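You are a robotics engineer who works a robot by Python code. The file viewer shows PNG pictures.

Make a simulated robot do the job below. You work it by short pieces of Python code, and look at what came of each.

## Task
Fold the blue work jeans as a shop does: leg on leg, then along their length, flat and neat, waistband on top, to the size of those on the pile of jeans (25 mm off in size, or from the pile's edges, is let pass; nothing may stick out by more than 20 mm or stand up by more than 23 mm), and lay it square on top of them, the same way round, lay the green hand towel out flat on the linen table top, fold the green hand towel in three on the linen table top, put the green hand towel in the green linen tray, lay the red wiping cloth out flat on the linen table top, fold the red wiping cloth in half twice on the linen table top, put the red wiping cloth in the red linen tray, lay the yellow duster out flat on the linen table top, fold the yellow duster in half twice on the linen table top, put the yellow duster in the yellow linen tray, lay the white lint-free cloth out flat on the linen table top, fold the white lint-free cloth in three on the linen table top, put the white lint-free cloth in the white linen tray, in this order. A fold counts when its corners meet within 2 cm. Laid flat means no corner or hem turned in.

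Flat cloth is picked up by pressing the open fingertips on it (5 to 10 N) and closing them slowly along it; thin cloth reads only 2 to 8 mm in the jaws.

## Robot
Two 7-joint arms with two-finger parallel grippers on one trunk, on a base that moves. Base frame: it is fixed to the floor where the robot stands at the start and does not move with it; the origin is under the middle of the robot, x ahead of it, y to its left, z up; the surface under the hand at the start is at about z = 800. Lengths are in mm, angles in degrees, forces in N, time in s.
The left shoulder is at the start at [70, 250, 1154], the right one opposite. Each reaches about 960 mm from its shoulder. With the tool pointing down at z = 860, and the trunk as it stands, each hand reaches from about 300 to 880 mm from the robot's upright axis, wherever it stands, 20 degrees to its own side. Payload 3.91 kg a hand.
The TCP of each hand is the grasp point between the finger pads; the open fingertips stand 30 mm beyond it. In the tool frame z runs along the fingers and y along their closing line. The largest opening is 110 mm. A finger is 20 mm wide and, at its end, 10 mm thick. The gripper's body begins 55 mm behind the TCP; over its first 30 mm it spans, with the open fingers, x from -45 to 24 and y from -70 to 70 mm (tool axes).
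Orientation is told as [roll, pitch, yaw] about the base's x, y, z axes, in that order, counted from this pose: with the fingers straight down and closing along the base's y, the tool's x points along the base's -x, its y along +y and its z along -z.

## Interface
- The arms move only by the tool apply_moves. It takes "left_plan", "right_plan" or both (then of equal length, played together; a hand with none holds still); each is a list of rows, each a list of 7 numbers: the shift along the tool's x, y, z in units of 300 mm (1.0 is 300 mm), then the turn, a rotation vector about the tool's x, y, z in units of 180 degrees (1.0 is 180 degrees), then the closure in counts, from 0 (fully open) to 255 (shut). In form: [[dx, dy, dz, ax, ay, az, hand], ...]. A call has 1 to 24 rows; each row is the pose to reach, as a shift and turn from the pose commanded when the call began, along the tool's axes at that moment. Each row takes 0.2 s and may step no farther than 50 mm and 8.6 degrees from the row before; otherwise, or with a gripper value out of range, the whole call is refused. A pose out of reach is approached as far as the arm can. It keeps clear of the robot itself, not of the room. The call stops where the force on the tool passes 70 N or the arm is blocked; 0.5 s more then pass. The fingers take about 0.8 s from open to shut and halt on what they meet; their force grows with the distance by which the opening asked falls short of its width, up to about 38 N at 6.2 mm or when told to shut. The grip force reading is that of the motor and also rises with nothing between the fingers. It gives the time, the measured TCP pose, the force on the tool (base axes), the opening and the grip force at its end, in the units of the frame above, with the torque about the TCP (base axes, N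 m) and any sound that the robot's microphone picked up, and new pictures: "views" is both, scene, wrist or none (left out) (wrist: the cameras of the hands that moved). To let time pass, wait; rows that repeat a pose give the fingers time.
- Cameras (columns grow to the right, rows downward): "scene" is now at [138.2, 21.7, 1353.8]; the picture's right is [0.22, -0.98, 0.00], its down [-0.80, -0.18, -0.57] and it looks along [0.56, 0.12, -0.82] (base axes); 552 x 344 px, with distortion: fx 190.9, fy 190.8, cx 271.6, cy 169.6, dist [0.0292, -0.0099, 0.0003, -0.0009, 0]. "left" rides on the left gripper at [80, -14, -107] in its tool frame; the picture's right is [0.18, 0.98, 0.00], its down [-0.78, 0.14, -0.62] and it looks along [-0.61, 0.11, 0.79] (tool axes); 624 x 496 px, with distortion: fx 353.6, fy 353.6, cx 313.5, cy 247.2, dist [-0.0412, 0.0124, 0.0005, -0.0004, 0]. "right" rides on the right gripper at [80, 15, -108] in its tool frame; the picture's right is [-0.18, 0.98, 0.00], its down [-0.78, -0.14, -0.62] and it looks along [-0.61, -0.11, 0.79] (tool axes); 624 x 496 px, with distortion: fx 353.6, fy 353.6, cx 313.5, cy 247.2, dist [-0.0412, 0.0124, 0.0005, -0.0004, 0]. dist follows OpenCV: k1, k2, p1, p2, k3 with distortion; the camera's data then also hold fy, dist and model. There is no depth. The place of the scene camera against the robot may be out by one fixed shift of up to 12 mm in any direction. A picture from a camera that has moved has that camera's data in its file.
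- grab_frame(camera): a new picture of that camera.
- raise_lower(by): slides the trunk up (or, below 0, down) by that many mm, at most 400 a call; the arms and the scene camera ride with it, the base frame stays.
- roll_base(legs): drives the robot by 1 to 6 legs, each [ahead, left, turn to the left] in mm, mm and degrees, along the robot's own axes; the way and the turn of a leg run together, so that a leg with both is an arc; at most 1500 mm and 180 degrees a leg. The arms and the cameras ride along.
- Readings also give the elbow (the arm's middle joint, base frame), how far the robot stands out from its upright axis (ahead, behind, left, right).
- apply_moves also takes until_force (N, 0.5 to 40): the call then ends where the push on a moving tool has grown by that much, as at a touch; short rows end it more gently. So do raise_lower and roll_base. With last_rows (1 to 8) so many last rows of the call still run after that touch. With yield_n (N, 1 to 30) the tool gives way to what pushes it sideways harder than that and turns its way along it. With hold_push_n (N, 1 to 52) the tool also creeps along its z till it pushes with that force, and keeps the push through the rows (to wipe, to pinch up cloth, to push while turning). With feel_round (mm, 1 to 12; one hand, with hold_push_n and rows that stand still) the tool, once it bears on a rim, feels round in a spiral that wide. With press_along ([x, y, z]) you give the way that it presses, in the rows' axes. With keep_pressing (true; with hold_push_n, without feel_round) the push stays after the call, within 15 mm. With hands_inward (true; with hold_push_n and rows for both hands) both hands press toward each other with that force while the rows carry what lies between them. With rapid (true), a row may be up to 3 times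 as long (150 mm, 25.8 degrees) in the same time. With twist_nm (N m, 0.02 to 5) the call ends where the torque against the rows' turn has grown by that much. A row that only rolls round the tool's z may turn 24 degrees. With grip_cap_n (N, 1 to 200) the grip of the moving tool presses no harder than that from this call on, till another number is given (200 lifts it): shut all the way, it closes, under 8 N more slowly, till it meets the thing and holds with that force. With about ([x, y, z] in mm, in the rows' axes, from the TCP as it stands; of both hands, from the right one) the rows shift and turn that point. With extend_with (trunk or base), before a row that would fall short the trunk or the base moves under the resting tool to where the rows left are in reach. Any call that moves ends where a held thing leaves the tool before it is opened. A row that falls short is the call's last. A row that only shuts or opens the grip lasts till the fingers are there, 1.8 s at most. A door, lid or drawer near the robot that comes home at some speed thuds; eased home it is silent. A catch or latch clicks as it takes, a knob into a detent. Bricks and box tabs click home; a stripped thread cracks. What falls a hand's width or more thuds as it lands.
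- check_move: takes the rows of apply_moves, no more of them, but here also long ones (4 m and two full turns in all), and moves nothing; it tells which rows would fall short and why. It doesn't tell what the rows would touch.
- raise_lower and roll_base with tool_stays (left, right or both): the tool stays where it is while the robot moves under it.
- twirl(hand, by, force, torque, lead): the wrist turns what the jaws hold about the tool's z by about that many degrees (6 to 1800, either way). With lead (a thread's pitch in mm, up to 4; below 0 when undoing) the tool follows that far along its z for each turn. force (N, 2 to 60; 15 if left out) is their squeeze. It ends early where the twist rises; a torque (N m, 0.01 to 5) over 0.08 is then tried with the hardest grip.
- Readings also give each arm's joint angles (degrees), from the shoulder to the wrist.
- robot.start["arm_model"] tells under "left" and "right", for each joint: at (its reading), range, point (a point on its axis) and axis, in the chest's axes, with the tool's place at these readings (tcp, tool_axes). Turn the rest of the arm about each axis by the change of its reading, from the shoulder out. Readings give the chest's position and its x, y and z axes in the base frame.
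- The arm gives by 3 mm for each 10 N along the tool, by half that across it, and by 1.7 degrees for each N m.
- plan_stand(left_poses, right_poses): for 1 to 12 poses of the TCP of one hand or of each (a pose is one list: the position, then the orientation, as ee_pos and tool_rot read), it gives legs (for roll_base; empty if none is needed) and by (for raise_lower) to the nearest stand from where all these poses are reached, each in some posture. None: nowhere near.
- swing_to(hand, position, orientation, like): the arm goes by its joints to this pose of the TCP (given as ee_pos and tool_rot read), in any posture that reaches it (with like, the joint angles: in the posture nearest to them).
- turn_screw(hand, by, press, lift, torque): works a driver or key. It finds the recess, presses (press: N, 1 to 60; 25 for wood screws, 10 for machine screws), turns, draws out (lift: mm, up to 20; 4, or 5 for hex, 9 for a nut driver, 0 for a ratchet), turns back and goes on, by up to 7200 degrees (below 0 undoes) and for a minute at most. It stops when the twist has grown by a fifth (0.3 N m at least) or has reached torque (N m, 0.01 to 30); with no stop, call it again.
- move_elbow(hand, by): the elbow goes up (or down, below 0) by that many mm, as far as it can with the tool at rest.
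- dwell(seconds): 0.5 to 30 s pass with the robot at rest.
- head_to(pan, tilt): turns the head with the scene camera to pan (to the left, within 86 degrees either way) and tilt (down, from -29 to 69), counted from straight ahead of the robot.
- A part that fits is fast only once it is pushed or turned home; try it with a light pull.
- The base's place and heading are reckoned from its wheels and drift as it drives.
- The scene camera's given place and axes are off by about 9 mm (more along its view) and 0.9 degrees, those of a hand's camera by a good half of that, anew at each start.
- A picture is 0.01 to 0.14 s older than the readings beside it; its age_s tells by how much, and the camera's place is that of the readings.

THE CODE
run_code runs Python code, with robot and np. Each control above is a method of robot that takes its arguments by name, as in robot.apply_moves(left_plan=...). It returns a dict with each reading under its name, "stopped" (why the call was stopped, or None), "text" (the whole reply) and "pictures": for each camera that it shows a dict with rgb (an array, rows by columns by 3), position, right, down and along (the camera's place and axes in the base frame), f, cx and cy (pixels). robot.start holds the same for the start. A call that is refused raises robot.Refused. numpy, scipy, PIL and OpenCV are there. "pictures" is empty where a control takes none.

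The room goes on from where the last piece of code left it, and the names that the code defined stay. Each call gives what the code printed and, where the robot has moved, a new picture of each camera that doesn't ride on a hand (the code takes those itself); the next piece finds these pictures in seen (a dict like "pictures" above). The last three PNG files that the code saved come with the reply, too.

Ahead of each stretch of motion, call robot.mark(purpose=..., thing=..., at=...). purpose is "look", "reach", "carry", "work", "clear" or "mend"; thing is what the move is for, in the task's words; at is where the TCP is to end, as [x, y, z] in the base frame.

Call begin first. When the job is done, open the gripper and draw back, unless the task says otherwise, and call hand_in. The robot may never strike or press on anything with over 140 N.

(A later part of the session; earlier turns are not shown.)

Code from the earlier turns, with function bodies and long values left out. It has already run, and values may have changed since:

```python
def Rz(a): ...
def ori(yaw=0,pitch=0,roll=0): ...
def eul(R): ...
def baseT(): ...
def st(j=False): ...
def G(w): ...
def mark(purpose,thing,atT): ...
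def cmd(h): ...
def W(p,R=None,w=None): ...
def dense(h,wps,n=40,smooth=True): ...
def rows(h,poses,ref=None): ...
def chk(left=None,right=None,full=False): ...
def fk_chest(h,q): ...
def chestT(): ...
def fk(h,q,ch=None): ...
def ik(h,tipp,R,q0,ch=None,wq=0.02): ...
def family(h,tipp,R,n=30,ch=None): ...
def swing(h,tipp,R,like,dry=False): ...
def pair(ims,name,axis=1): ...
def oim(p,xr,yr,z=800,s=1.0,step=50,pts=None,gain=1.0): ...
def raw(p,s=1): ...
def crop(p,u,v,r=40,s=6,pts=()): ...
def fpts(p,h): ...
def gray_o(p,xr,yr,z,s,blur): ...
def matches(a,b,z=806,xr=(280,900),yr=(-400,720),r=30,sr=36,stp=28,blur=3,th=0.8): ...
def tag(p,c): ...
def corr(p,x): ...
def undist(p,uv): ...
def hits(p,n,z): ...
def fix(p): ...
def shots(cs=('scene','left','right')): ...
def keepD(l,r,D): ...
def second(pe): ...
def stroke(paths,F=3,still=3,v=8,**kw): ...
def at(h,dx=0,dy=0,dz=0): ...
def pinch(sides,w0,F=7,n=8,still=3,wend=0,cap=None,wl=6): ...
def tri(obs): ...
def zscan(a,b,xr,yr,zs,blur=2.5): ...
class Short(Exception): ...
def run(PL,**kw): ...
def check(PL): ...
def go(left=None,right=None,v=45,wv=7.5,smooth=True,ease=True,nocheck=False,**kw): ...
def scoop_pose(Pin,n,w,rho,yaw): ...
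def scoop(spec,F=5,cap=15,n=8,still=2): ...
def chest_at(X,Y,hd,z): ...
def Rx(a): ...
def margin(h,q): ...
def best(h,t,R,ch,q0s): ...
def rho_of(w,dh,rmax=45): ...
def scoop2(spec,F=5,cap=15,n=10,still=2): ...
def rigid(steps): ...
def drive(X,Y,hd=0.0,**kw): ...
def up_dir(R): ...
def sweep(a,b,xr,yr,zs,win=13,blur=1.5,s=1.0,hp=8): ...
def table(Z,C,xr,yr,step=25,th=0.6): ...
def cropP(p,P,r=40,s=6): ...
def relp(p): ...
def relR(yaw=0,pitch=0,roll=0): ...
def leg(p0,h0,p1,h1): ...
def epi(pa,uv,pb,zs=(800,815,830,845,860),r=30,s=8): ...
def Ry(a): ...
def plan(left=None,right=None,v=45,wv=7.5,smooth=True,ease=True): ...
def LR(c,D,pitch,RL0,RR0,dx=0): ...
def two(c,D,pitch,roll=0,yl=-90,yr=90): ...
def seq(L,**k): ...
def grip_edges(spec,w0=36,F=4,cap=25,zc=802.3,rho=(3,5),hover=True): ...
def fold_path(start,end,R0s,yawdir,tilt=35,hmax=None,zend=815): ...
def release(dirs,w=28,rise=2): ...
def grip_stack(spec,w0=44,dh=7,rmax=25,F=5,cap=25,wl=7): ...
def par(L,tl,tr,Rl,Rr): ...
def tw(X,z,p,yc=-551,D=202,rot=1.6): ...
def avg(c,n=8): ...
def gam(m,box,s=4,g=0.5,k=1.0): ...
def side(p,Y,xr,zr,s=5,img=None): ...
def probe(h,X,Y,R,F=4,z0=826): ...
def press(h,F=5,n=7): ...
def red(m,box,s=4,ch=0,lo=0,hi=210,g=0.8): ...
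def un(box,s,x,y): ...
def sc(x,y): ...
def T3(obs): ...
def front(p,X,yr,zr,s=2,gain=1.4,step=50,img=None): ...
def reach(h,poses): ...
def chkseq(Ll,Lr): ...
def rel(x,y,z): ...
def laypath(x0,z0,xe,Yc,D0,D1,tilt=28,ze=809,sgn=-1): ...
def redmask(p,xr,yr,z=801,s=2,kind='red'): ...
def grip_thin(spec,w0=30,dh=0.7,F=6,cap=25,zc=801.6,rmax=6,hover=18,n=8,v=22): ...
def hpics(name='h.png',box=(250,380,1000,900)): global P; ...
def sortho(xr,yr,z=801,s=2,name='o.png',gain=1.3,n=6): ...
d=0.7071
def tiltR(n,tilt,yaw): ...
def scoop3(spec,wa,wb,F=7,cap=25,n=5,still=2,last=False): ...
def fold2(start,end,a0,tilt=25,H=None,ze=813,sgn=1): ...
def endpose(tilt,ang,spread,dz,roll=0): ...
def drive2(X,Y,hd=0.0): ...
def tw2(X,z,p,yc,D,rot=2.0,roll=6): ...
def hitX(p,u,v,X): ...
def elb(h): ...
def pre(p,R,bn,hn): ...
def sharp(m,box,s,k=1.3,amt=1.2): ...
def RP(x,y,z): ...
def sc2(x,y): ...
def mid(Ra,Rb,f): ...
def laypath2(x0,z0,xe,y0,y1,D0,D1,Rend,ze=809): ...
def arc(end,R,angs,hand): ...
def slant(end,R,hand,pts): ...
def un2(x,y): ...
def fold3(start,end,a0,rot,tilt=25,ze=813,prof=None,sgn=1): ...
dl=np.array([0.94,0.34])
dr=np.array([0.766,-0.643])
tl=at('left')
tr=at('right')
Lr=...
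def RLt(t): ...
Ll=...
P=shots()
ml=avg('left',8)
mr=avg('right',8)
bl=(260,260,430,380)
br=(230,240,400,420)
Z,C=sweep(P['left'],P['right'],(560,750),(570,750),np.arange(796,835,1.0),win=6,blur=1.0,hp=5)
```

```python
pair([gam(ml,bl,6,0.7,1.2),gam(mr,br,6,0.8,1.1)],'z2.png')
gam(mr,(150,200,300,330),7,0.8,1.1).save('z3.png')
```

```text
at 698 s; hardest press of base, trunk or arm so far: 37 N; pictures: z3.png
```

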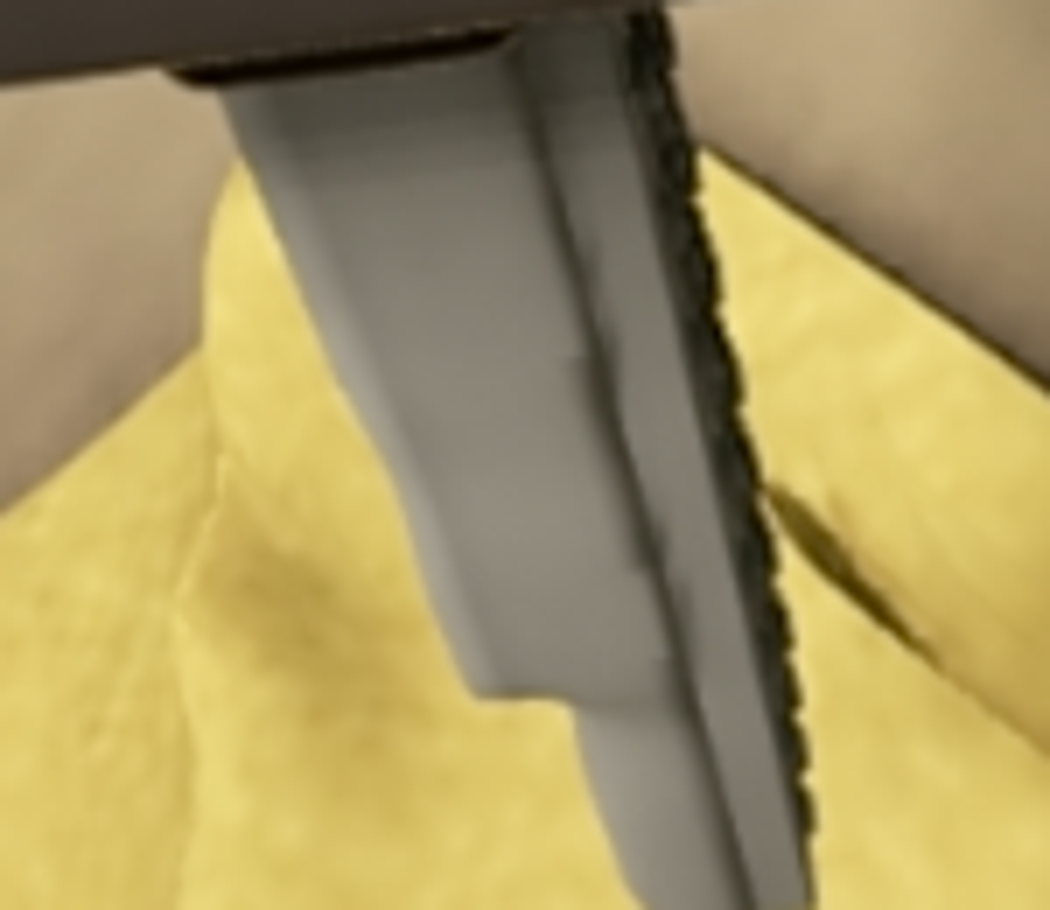

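```python
gam(ml,bl,6,0.7,1.2).save('z1.png'); gam(mr,br,6,0.8,1.1).save('z2.png'); print(np.round(P['left']['position']),np.round(P['right']['position']))
```

```text
[719. 828. 989.] [695. 494. 974.]
at 698 s; hardest press of base, trunk or arm so far: 37 N; pictures: z1.png, z2.png
```

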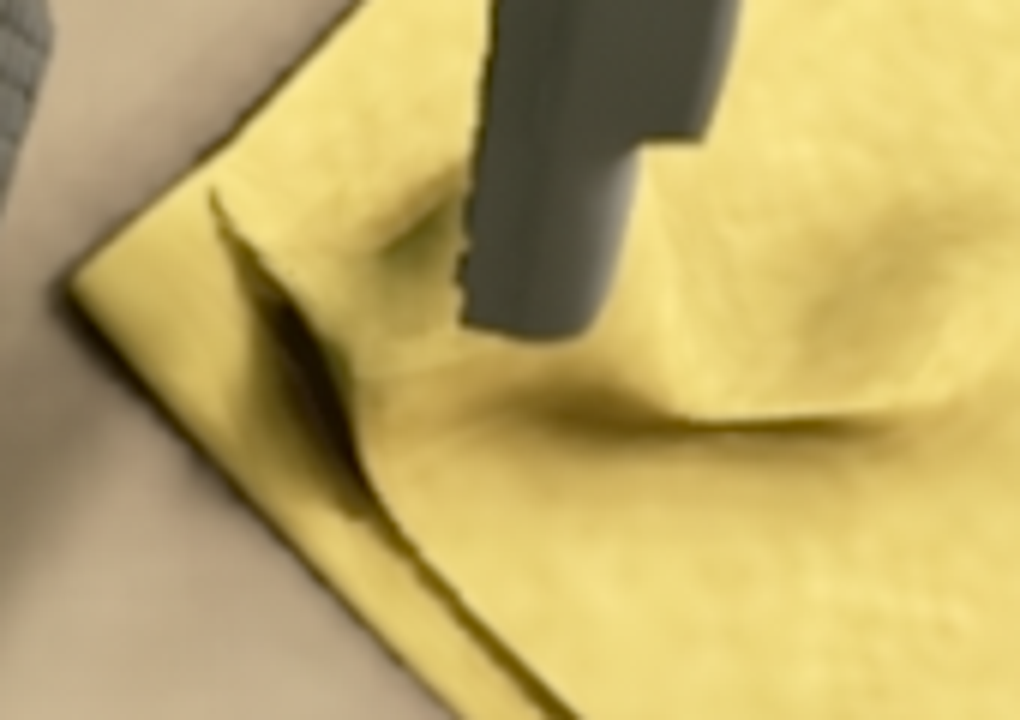

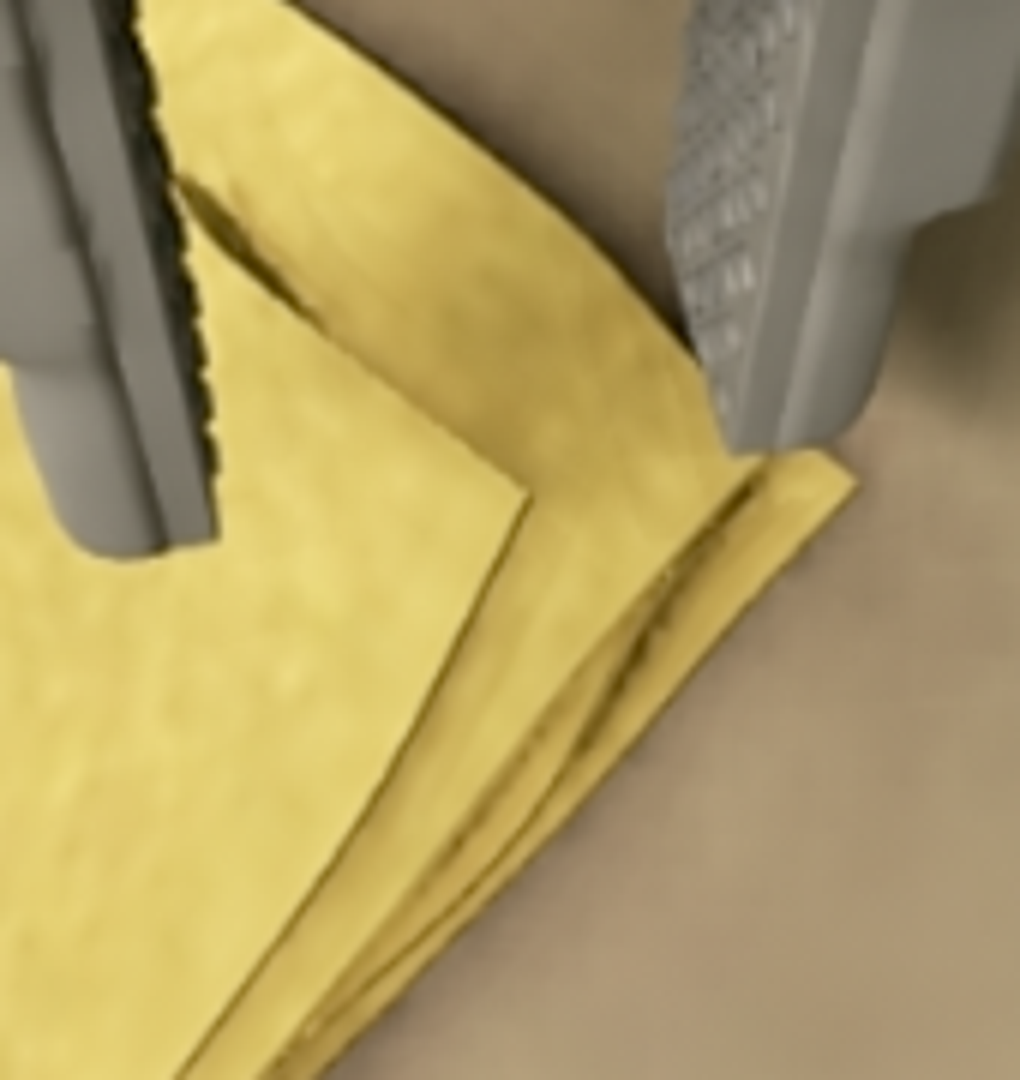

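```python
PA=dict(P); PA['left']=dict(P['left'],rgb=ml.astype(np.uint8)); PA['right']=dict(P['right'],rgb=mr.astype(np.uint8))
mark('mend','yellow duster',[697,598,860])
Ll=[W([722,748,838],Rx(-14)@ori(-85),0)]
Lr=[W([698,598,832],Rx(6)@ori(62),36)]
print(np.round(eul(Ll[0][1])), Ll[0][1][:,2], Lr[0][1][:,2])
go(Ll,Lr,v=15)
st(True)
P=shots(); ml2=avg('left',6); mr2=avg('right',6)
pair([raw(P['left'],1.5).rotate(180),raw(P['right'],1.5).rotate(180)],'h.png')
```

```text
[-85. -14.  -1.] [ 0.         -0.2419219  -0.97029573] [ 0.          0.10452846 -0.9945219 ]
L tip [722.4 748.3 837.5] ypr [-84.8 -14.   -1.1] F [ 0.4  0.5 -0.6] w 0.0 gf 16.9 [ 85  18 -97  66  99 -70 -40]
R tip [697.9 597.1 831.5] ypr [61.6 -5.5  2.8] F [ 1.  -0.7  0.3] w 34.9 gf 0.1 [  87   23 -101   74   95  -72  -12]
["left joints allow a turn about the tool's z of: [130.0, -230.0]", "right joints allow a turn about the tool's z of: [180.0, -160.0]", 'hardest press of base, trunk or arm so far: 37 N', 'stops so far: 1']
at 700 s; hardest press of base, trunk or arm so far: 37 N; pictures: scene, h.png
```

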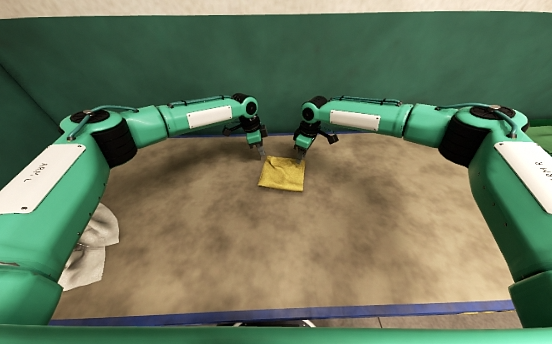

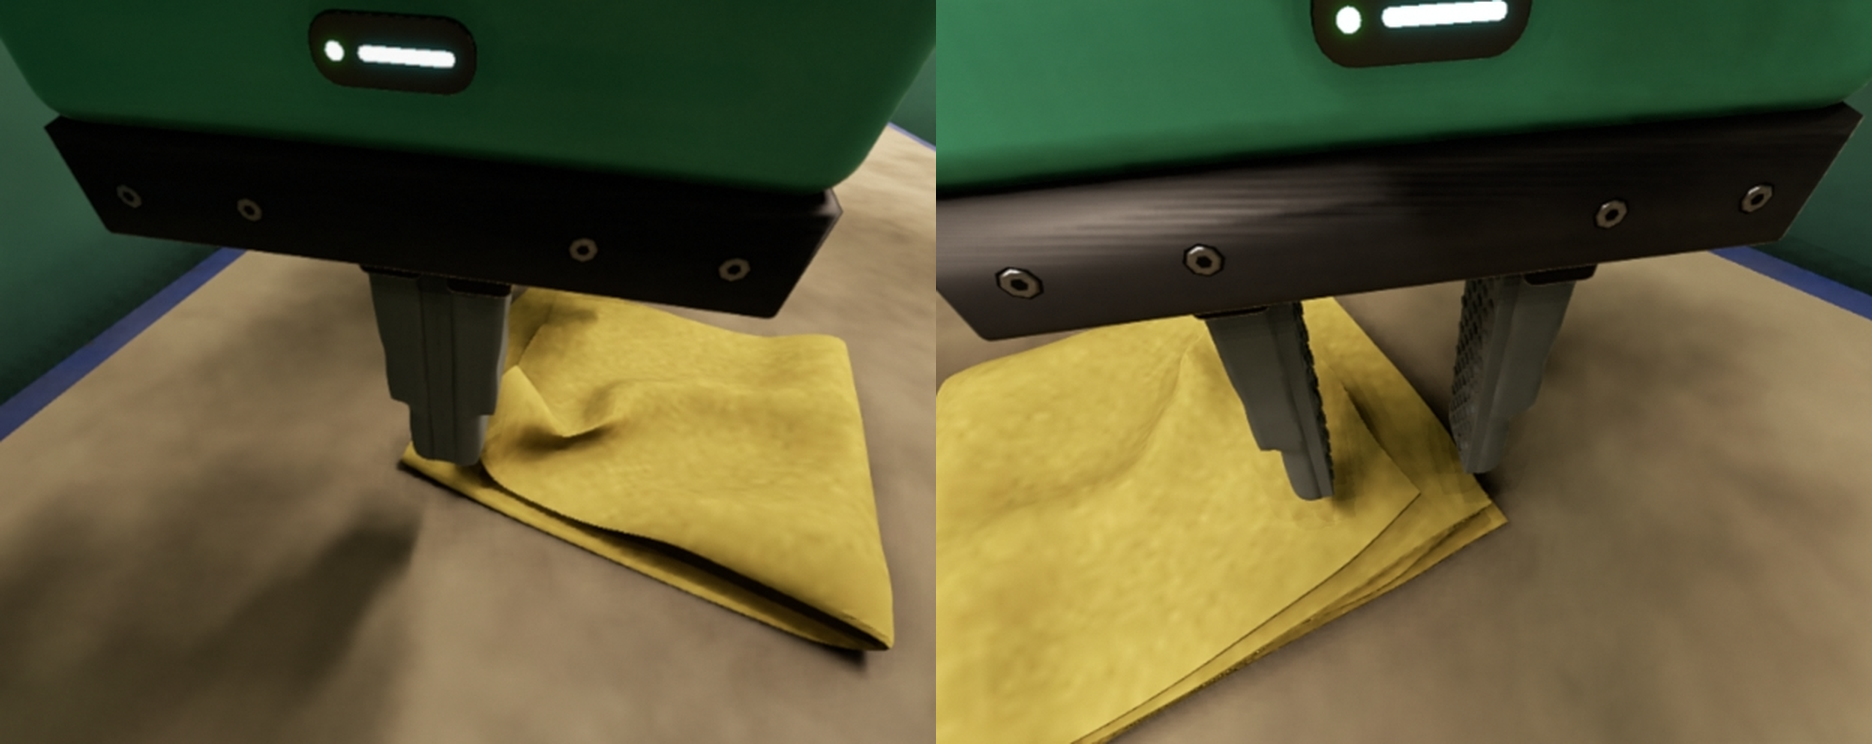

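```python
nR=np.array([np.sin(np.radians(52)),-np.cos(np.radians(52))]); CR=np.array([704.5,595.5]); w0=34
PinR=np.r_[CR-26*nR,807]; tR,RR=scoop_pose(PinR,nR,w0,0,52)
RLp=Rx(-7)@ori(-110)
go([W([729,727,828],RLp,0),W([729,724,808],RLp,0)],[W(tR+[0,0,12],RR,w0),W(tR,RR,w0)],v=14)
r=run({'left':[(*cmd('left'),255)]*6},hold_push_n=4,keep_pressing=True)
st()
hpics()
```

```text
L tip [729.3 722.5 803.4] ypr [-110.1   -6.8    2.1] F [-0.6  1.2  5.4] w 0.0 gf 17.1 
R tip [698.  600.2 807.5] ypr [51.9  0.   0.1] F [0.2 0.4 0.1] w 33.6 gf 0.0 
["left joints allow a turn about the tool's z of: [100.0, -240.0]", 'hardest press of base, trunk or arm so far: 37 N', 'stops so far: 1']
at 703 s; hardest press of base, trunk or arm so far: 37 N; pictures: scene, h.png
```

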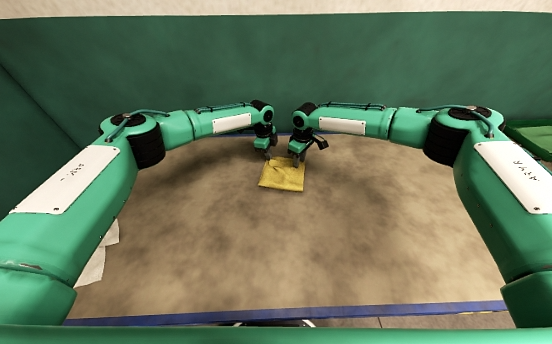

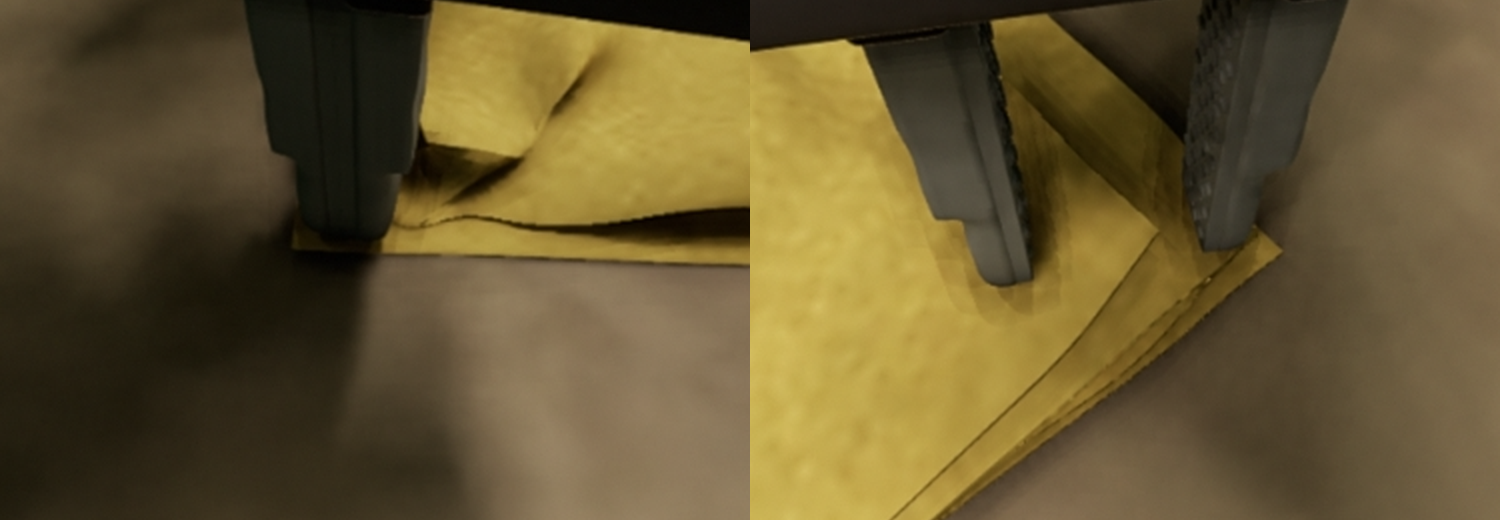

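```python
scoop3({'right':(nR,0.0,14,52)},w0,0,F=5,n=6,still=4,last=True)
st(); hpics()
```

```text
L tip [729.2 722.5 803.5] ypr [-110.1   -6.8    2.1] F [-0.4  0.4  5. ] w 0.0 gf 16.5 
R tip [686.2 611.3 804.5] ypr [51.9 -0.2 -0.1] F [ 0.6 -1.   4.3] w 1.6 gf 23.9 
["right joints allow a turn about the tool's z of: [170.0, -170.0]", 'hardest press of base, trunk or arm so far: 37 N', 'stops so far: 1']
at 706 s; hardest press of base, trunk or arm so far: 37 N; pictures: scene, h.png
```

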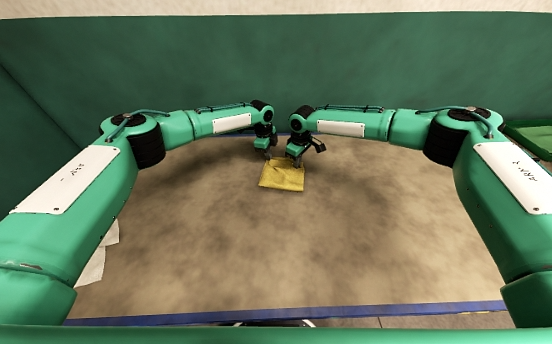

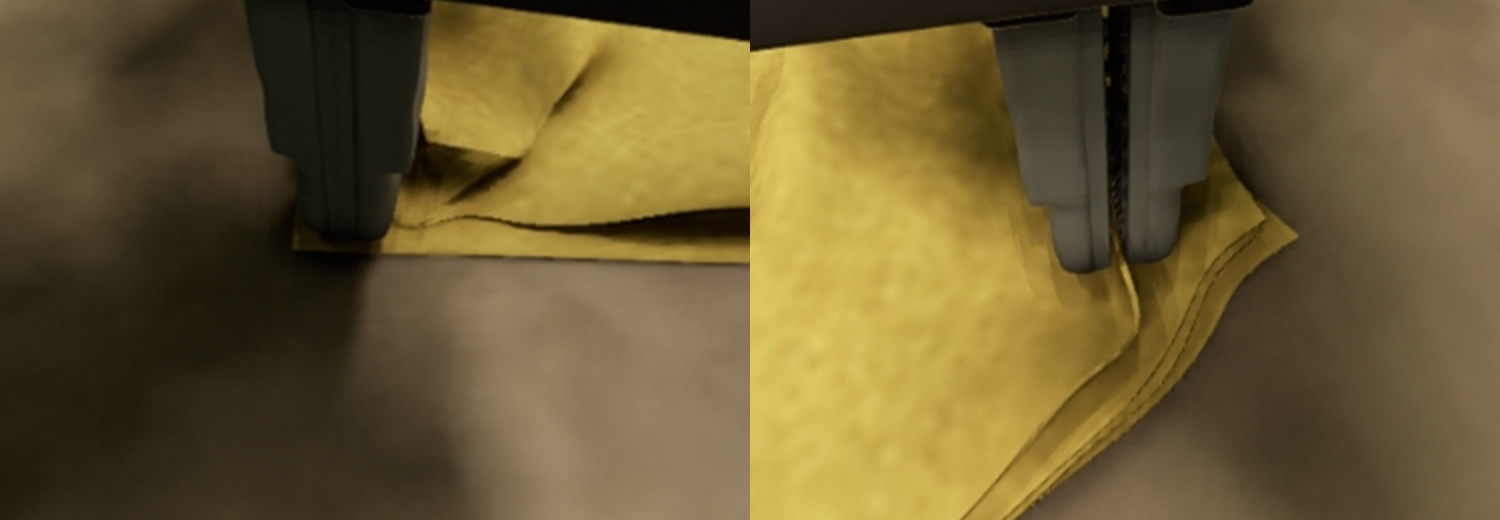

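```python
mark('mend','yellow duster',[699,594,842])
go(None,[W([687,610.5,814],tiltR(nR,5,52)),W([693,602,815],tiltR(nR,14,50)),W([699,594,812],tiltR(nR,22,48))],v=8,wv=4)
st(); P=shots()
pair([raw(P['left'],1.5).rotate(180),raw(P['right'],1.5).rotate(180)],'h.png')
oim(P['right'],(540,770),(540,700),803,4,step=20).save('o.png')
```

```text
L tip [729.4 722.1 803.4] ypr [-110.1   -6.8    2.1] F [-0.4 -0.1  4.4] w 0.0 gf 17.0 
R tip [698.7 594.2 811.2] ypr [48.7  1.5 21.9] F [0.1 1.  0. ] w 1.6 gf 23.3 
["right joints allow a turn about the tool's z of: [190.0, -150.0]", 'hardest press of base, trunk or arm so far: 37 N', 'stops so far: 1']
at 707 s; hardest press of base, trunk or arm so far: 37 N; pictures: scene, h.png, o.png
```

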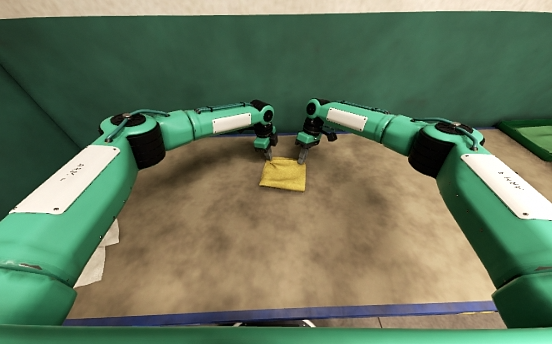

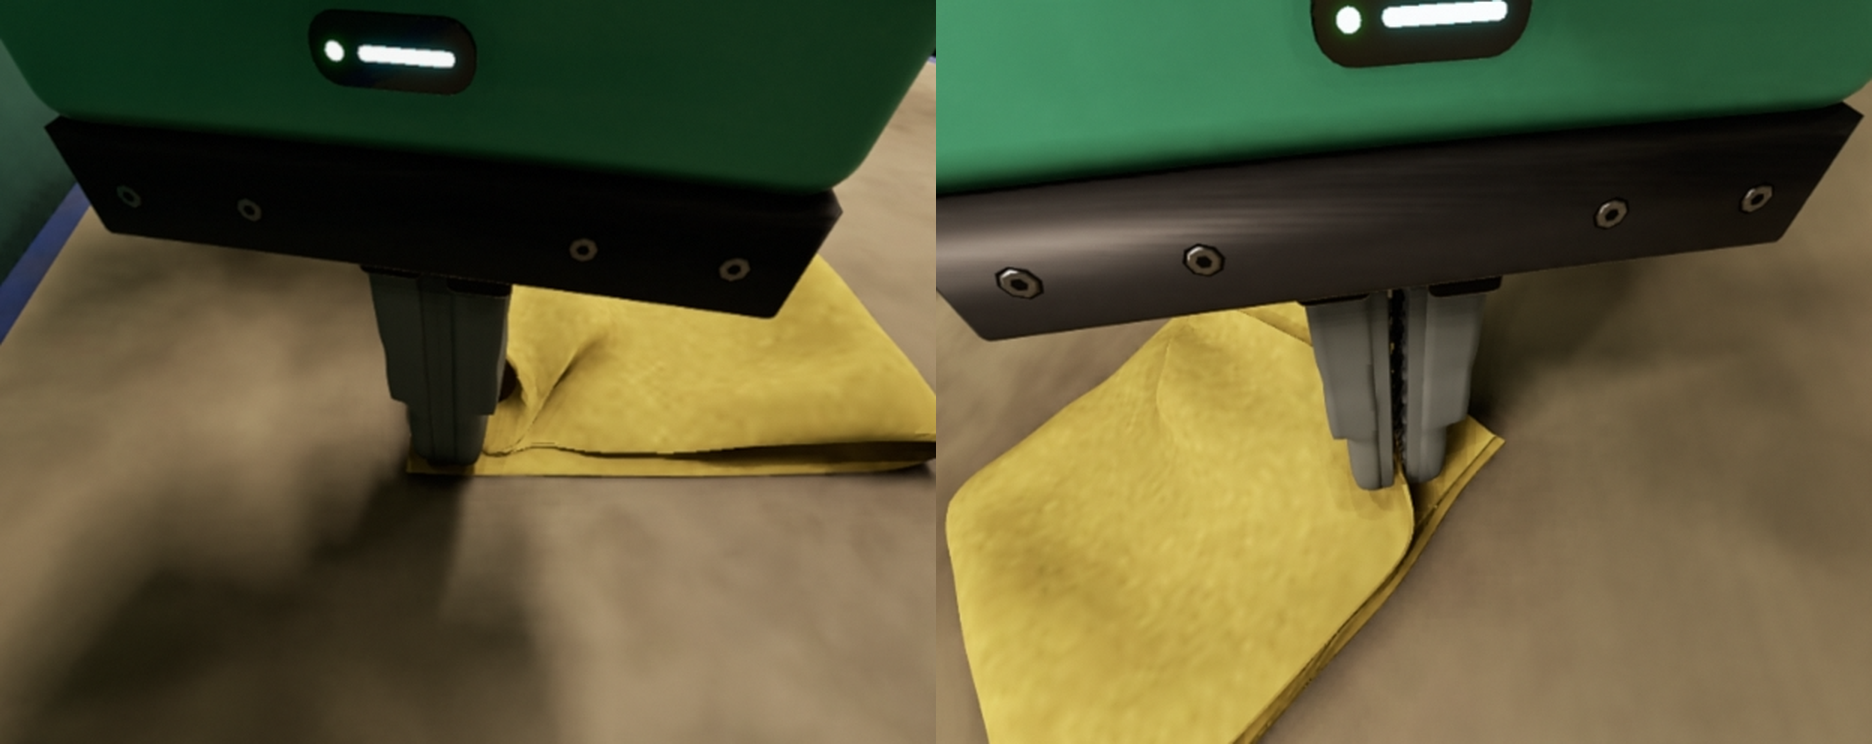

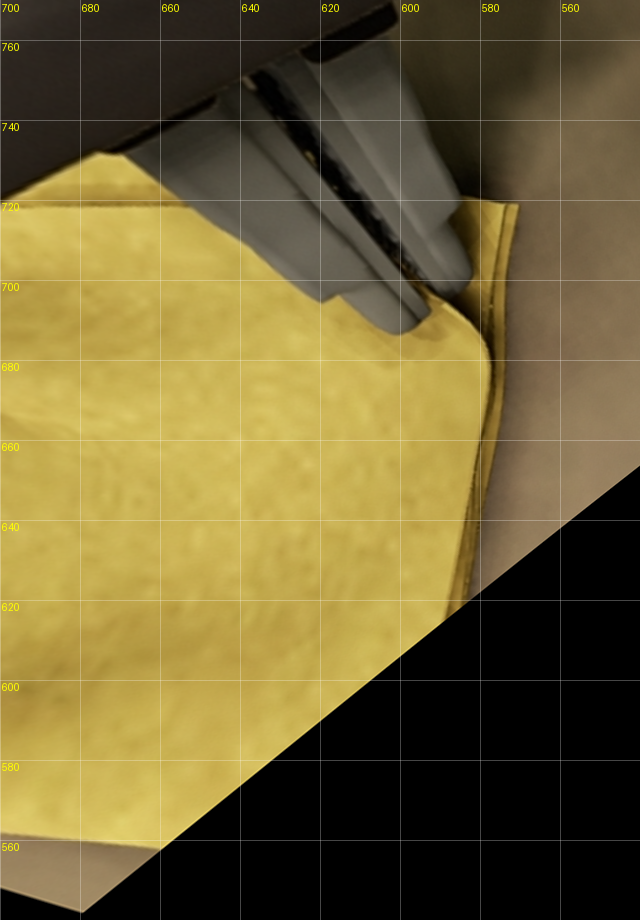

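```python
dr=np.array([0.74,-0.67]); tr=at('right')
mark('clear','yellow duster',[690,590,890])
go(None,[W(tr+np.r_[dr*2.5,0],None,None)],v=8)
tr=at('right')
go(None,[W(tr+np.r_[dr*6,1],None,10),W(tr+np.r_[dr*13,5],None,26),W(tr+np.r_[dr*24,11],None,30)],v=12,ease=False)
tr=at('right'); tl=at('left')
go([W(tl+[0,0,16],None,0),W([690,750,865],Rx(-6)@ori(-100),20)],[W(tr+np.r_[dr*4,22],None,32),W([680,575,865],Rx(6)@ori(75),40)],v=22)
st(True)
P=shots()
pair([raw(P['left'],1.5).rotate(180),raw(P['right'],1.5).rotate(180)],'h.png')
pair([oim(P['left'],(550,780),(620,800),803,4,step=20),oim(P['right'],(550,780),(540,720),803,4,step=20)],'o.png')
```

```text
L tip [690.1 750.5 865.4] ypr [-100.2   -5.5    1.1] F [-0.3 -0.4 -0.5] w 19.7 gf 0.1 [  89   19 -100   73   95  -75  -46]
R tip [680.5 575.1 864.3] ypr [75.1 -5.5  1.6] F [-0.5 -0.3 -0.1] w 40.5 gf 0.0 [ 88  28 -98  80  94 -76 -24]
["left joints allow a turn about the tool's z of: [120.0, -220.0]", "right joints allow a turn about the tool's z of: [200.0, -140.0]", 'hardest press of base, trunk or arm so far: 37 N', 'stops so far: 1']
at 712 s; hardest press of base, trunk or arm so far: 37 N; pictures: scene, h.png, o.png
```

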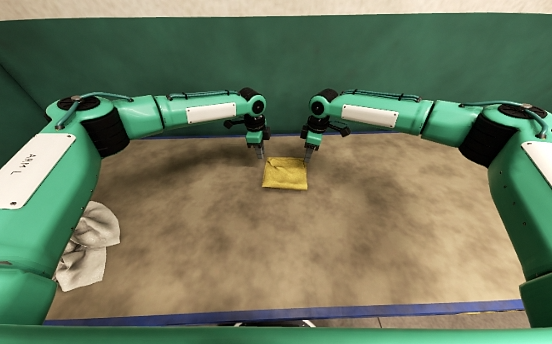

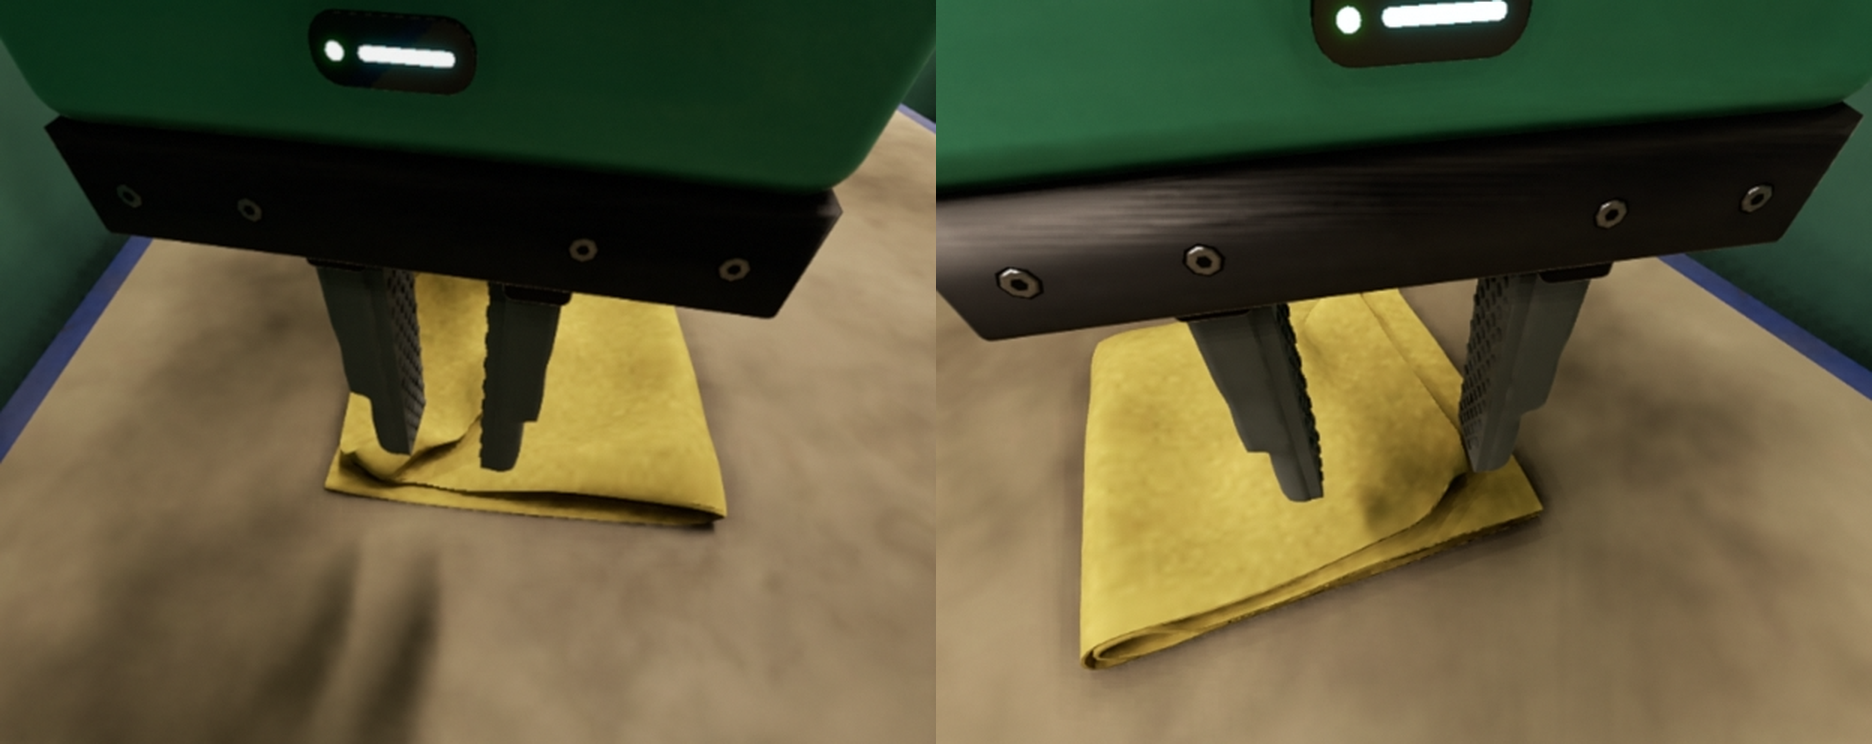

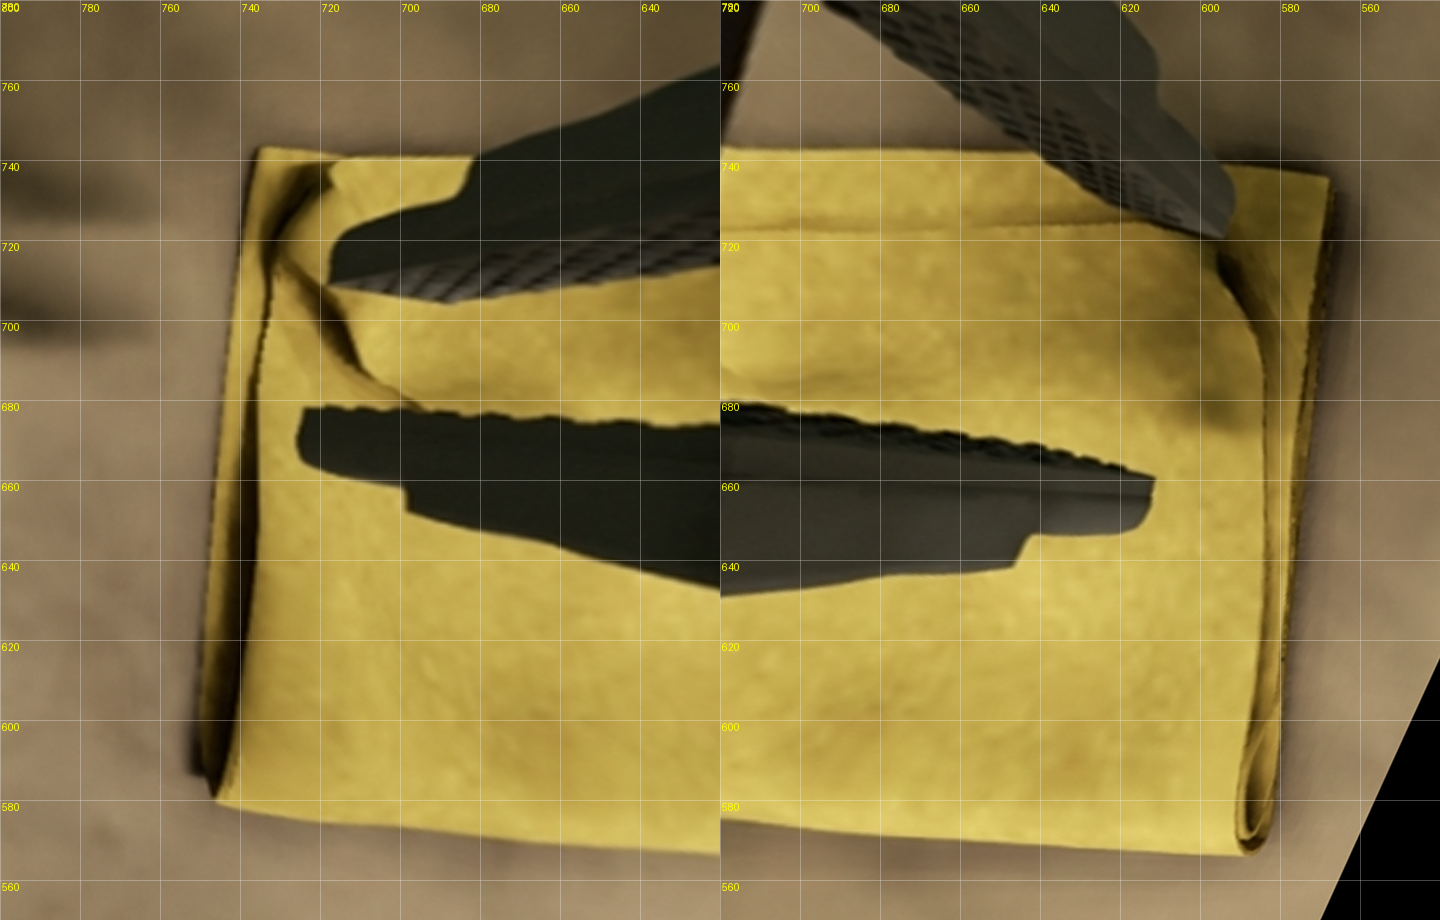

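```python
mark('mend','yellow duster',[716,587,837])
nR=np.array([d,-d]); w0=34
PinR=np.r_[704.5,598.5,808]; tR,RR=scoop_pose(PinR,nR,w0,-1.0,45)
RLp=ori(-135,-5,0); print(RLp[:,2])
Ll=[W([735,722,850],ori(-125,-5,0),0),W([743,706,825],RLp,0),W([743,706,807],RLp,0)]
Lr=[W(tR+[-6,-4,42],ori(55),w0),W(tR+[0,0,20],RR,w0),W(tR,RR,w0)]
chk(Ll,Lr)
# the place of the standing tip
print(np.round(P['right']['position']))
```

```text
[-0.06162842 -0.06162842 -0.9961947 ]
7 rows; every row is in reach
[651. 495. 990.]
at 712 s; hardest press of base, trunk or arm so far: 37 N; pictures: scene
```

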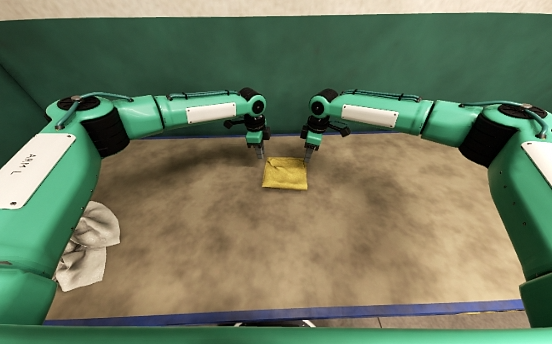

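```python
Ll=[W([733,722,850],ori(-125,-5,0),0),W([740,706,825],RLp,0),W([740,706,808],RLp,0)]
Lr=[W(tR+[-8,-6,46],ori(58),w0),W(tR+[-2,-1,28],ori(47),w0),W(tR+[0,0,18],RR,w0)]
go(Ll,Lr,v=20)
r=run({'left':[(*cmd('left'),255)]*5},hold_push_n=5,keep_pressing=True)
st(); Pold=P['right']; hpics()
oim(P['right'],(660,770),(540,660),803,6,step=10).save('o.png'); print(np.round(P['right']['position']))
```

```text
L tip [740.3 704.1 803.5] ypr [-1.35e+02 -5.10e+00  1.00e-01] F [ 0.  -1.   5.4] w 0.0 gf 17.6 
R tip [715.3 585.7 827.2] ypr [45.2  0.  -1. ] F [-0.4 -0.8 -0.1] w 33.7 gf 0.1 
["left joints allow a turn about the tool's z of: [70.0, -270.0]", 'hardest press of base, trunk or arm so far: 37 N', 'stops so far: 1']
[655. 544. 960.]
at 715 s; hardest press of base, trunk or arm so far: 37 N; pictures: scene, h.png, o.png
```

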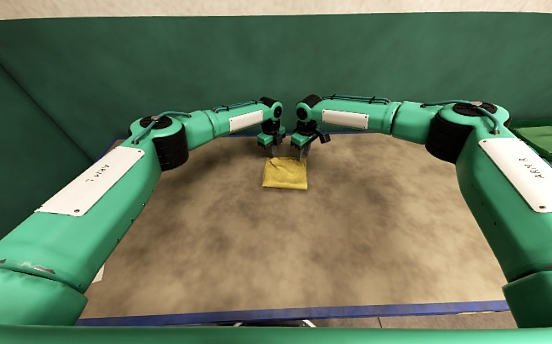

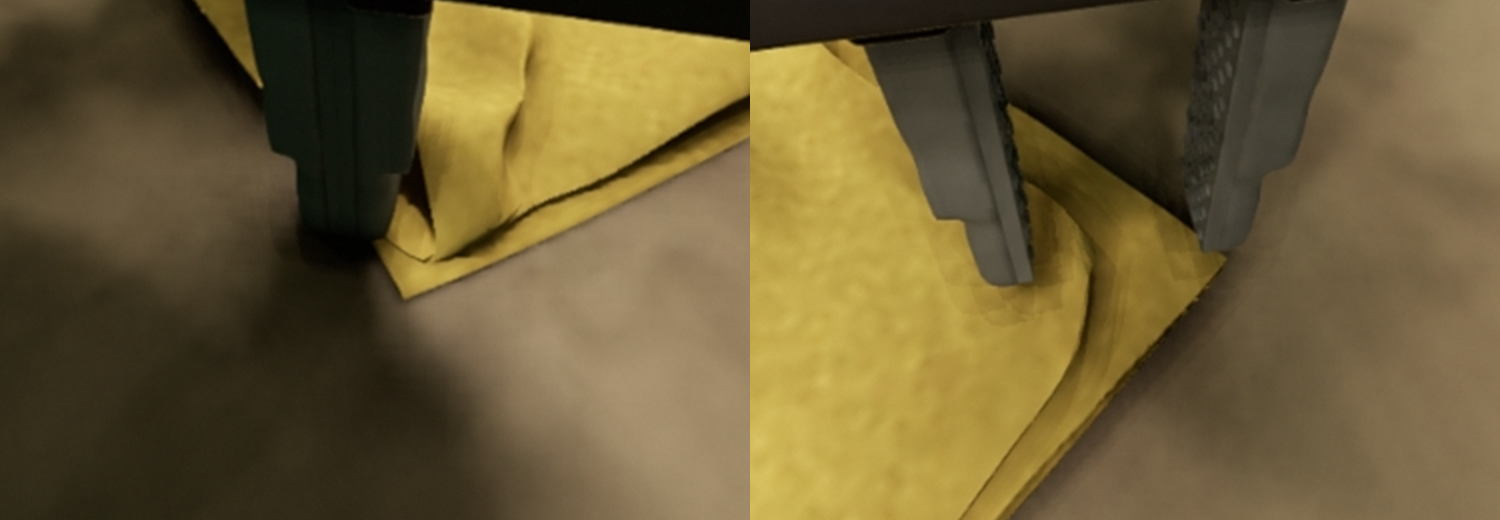

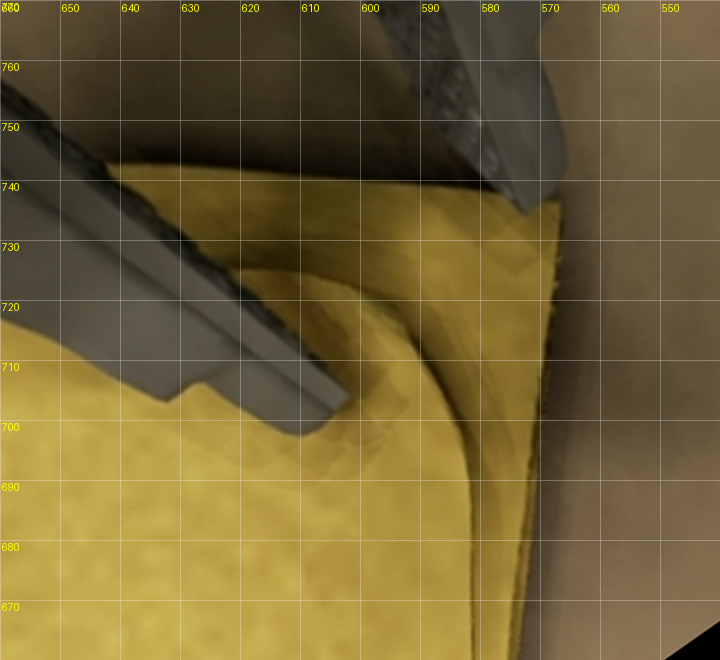

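```python
tR2,RR2=scoop_pose([704,599.5,807],nR,w0,-3.0,45)
go(None,[W(tR2,RR2,w0)],v=12)
# close with the inner finger at rest, just touching
L=[]
for w,rho in [(24,-3),(14,-3),(6,-2),(0,0),(0,0)]:
    t,R=scoop_pose([704,599.5,806.5],nR,max(w,2),rho,45); L.append((t-30*R[:,2],R,G(w)))
run({'right':L},grip_cap_n=25)
st(); hpics()
```

```text
L tip [740.3 704.1 803.5] ypr [-1.35e+02 -5.10e+00  1.00e-01] F [-0.  -0.2  4.7] w 0.0 gf 17.4 
R tip [705.4 597.5 806.9] ypr [45.5 -0.2  0.3] F [-0.9 -0.8 -0.1] w 1.7 gf 38.0 
["right joints allow a turn about the tool's z of: [120.0, -170.0]", 'hardest press of base, trunk or arm so far: 37 N', 'stops so far: 1']
at 718 s; hardest press of base, trunk or arm so far: 37 N; pictures: scene, h.png
```

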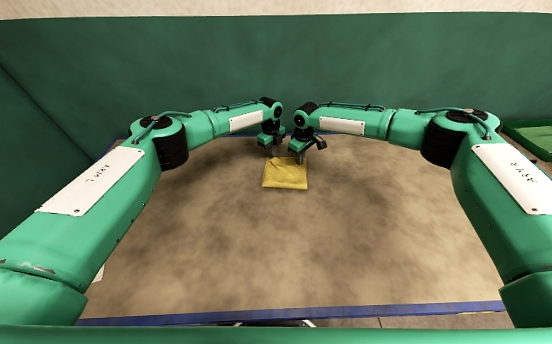

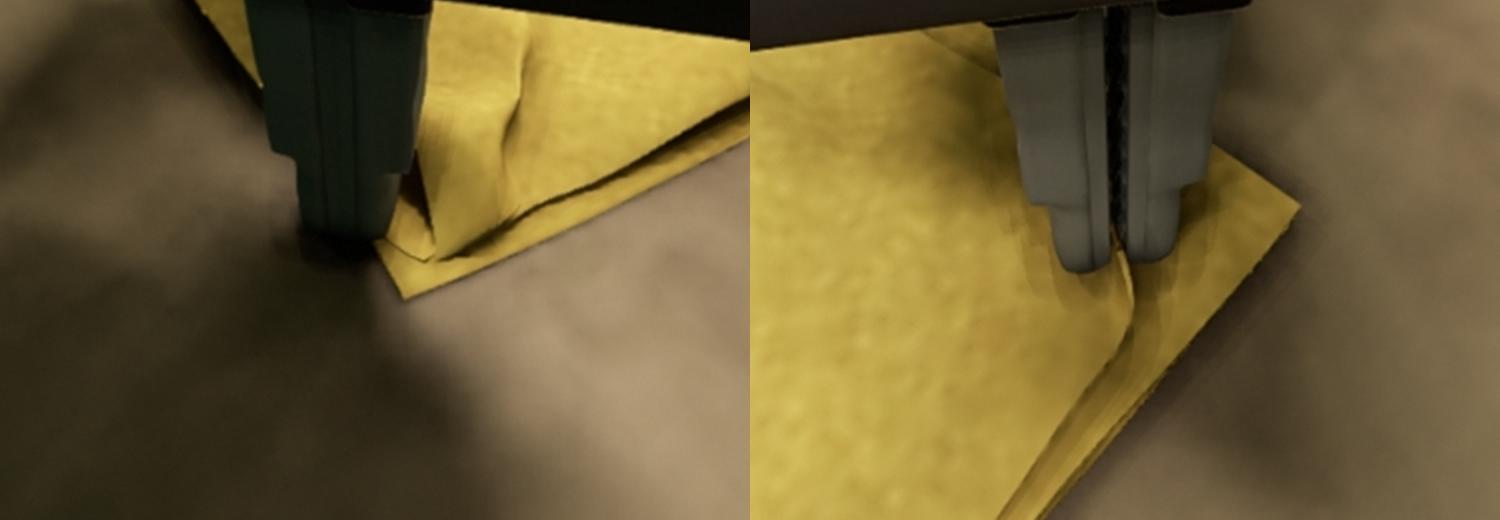

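```python
go(None,[W([707,596,813],tiltR(nR,6,45)),W([714,590,815],tiltR(nR,16,45)),W([720,586,814],tiltR(nR,25,45))],v=8,wv=4)
st(True); P=shots()
pair([raw(P['left'],1.5).rotate(180),raw(P['right'],1.5).rotate(180)],'h.png')
oim(P['right'],(560,780),(540,700),803,4,step=20).save('o.png')
```

```text
L tip [740.3 704.1 803.5] ypr [-1.35e+02 -5.10e+00  1.00e-01] F [ 0.1 -0.2  6.2] w 0.0 gf 18.0 [ 82   3 -98  45  96 -78 -94]
R tip [720.4 587.  814. ] ypr [44.9  0.1 25. ] F [ 0.3 -0.7  0.3] w 1.9 gf 23.6 [ 79  16 -91  45 109 -87 -18]
["right joints allow a turn about the tool's z of: [190.0, -150.0]", 'hardest press of base, trunk or arm so far: 37 N', 'stops so far: 1']
at 720 s; hardest press of base, trunk or arm so far: 37 N; pictures: scene, h.png, o.png
```

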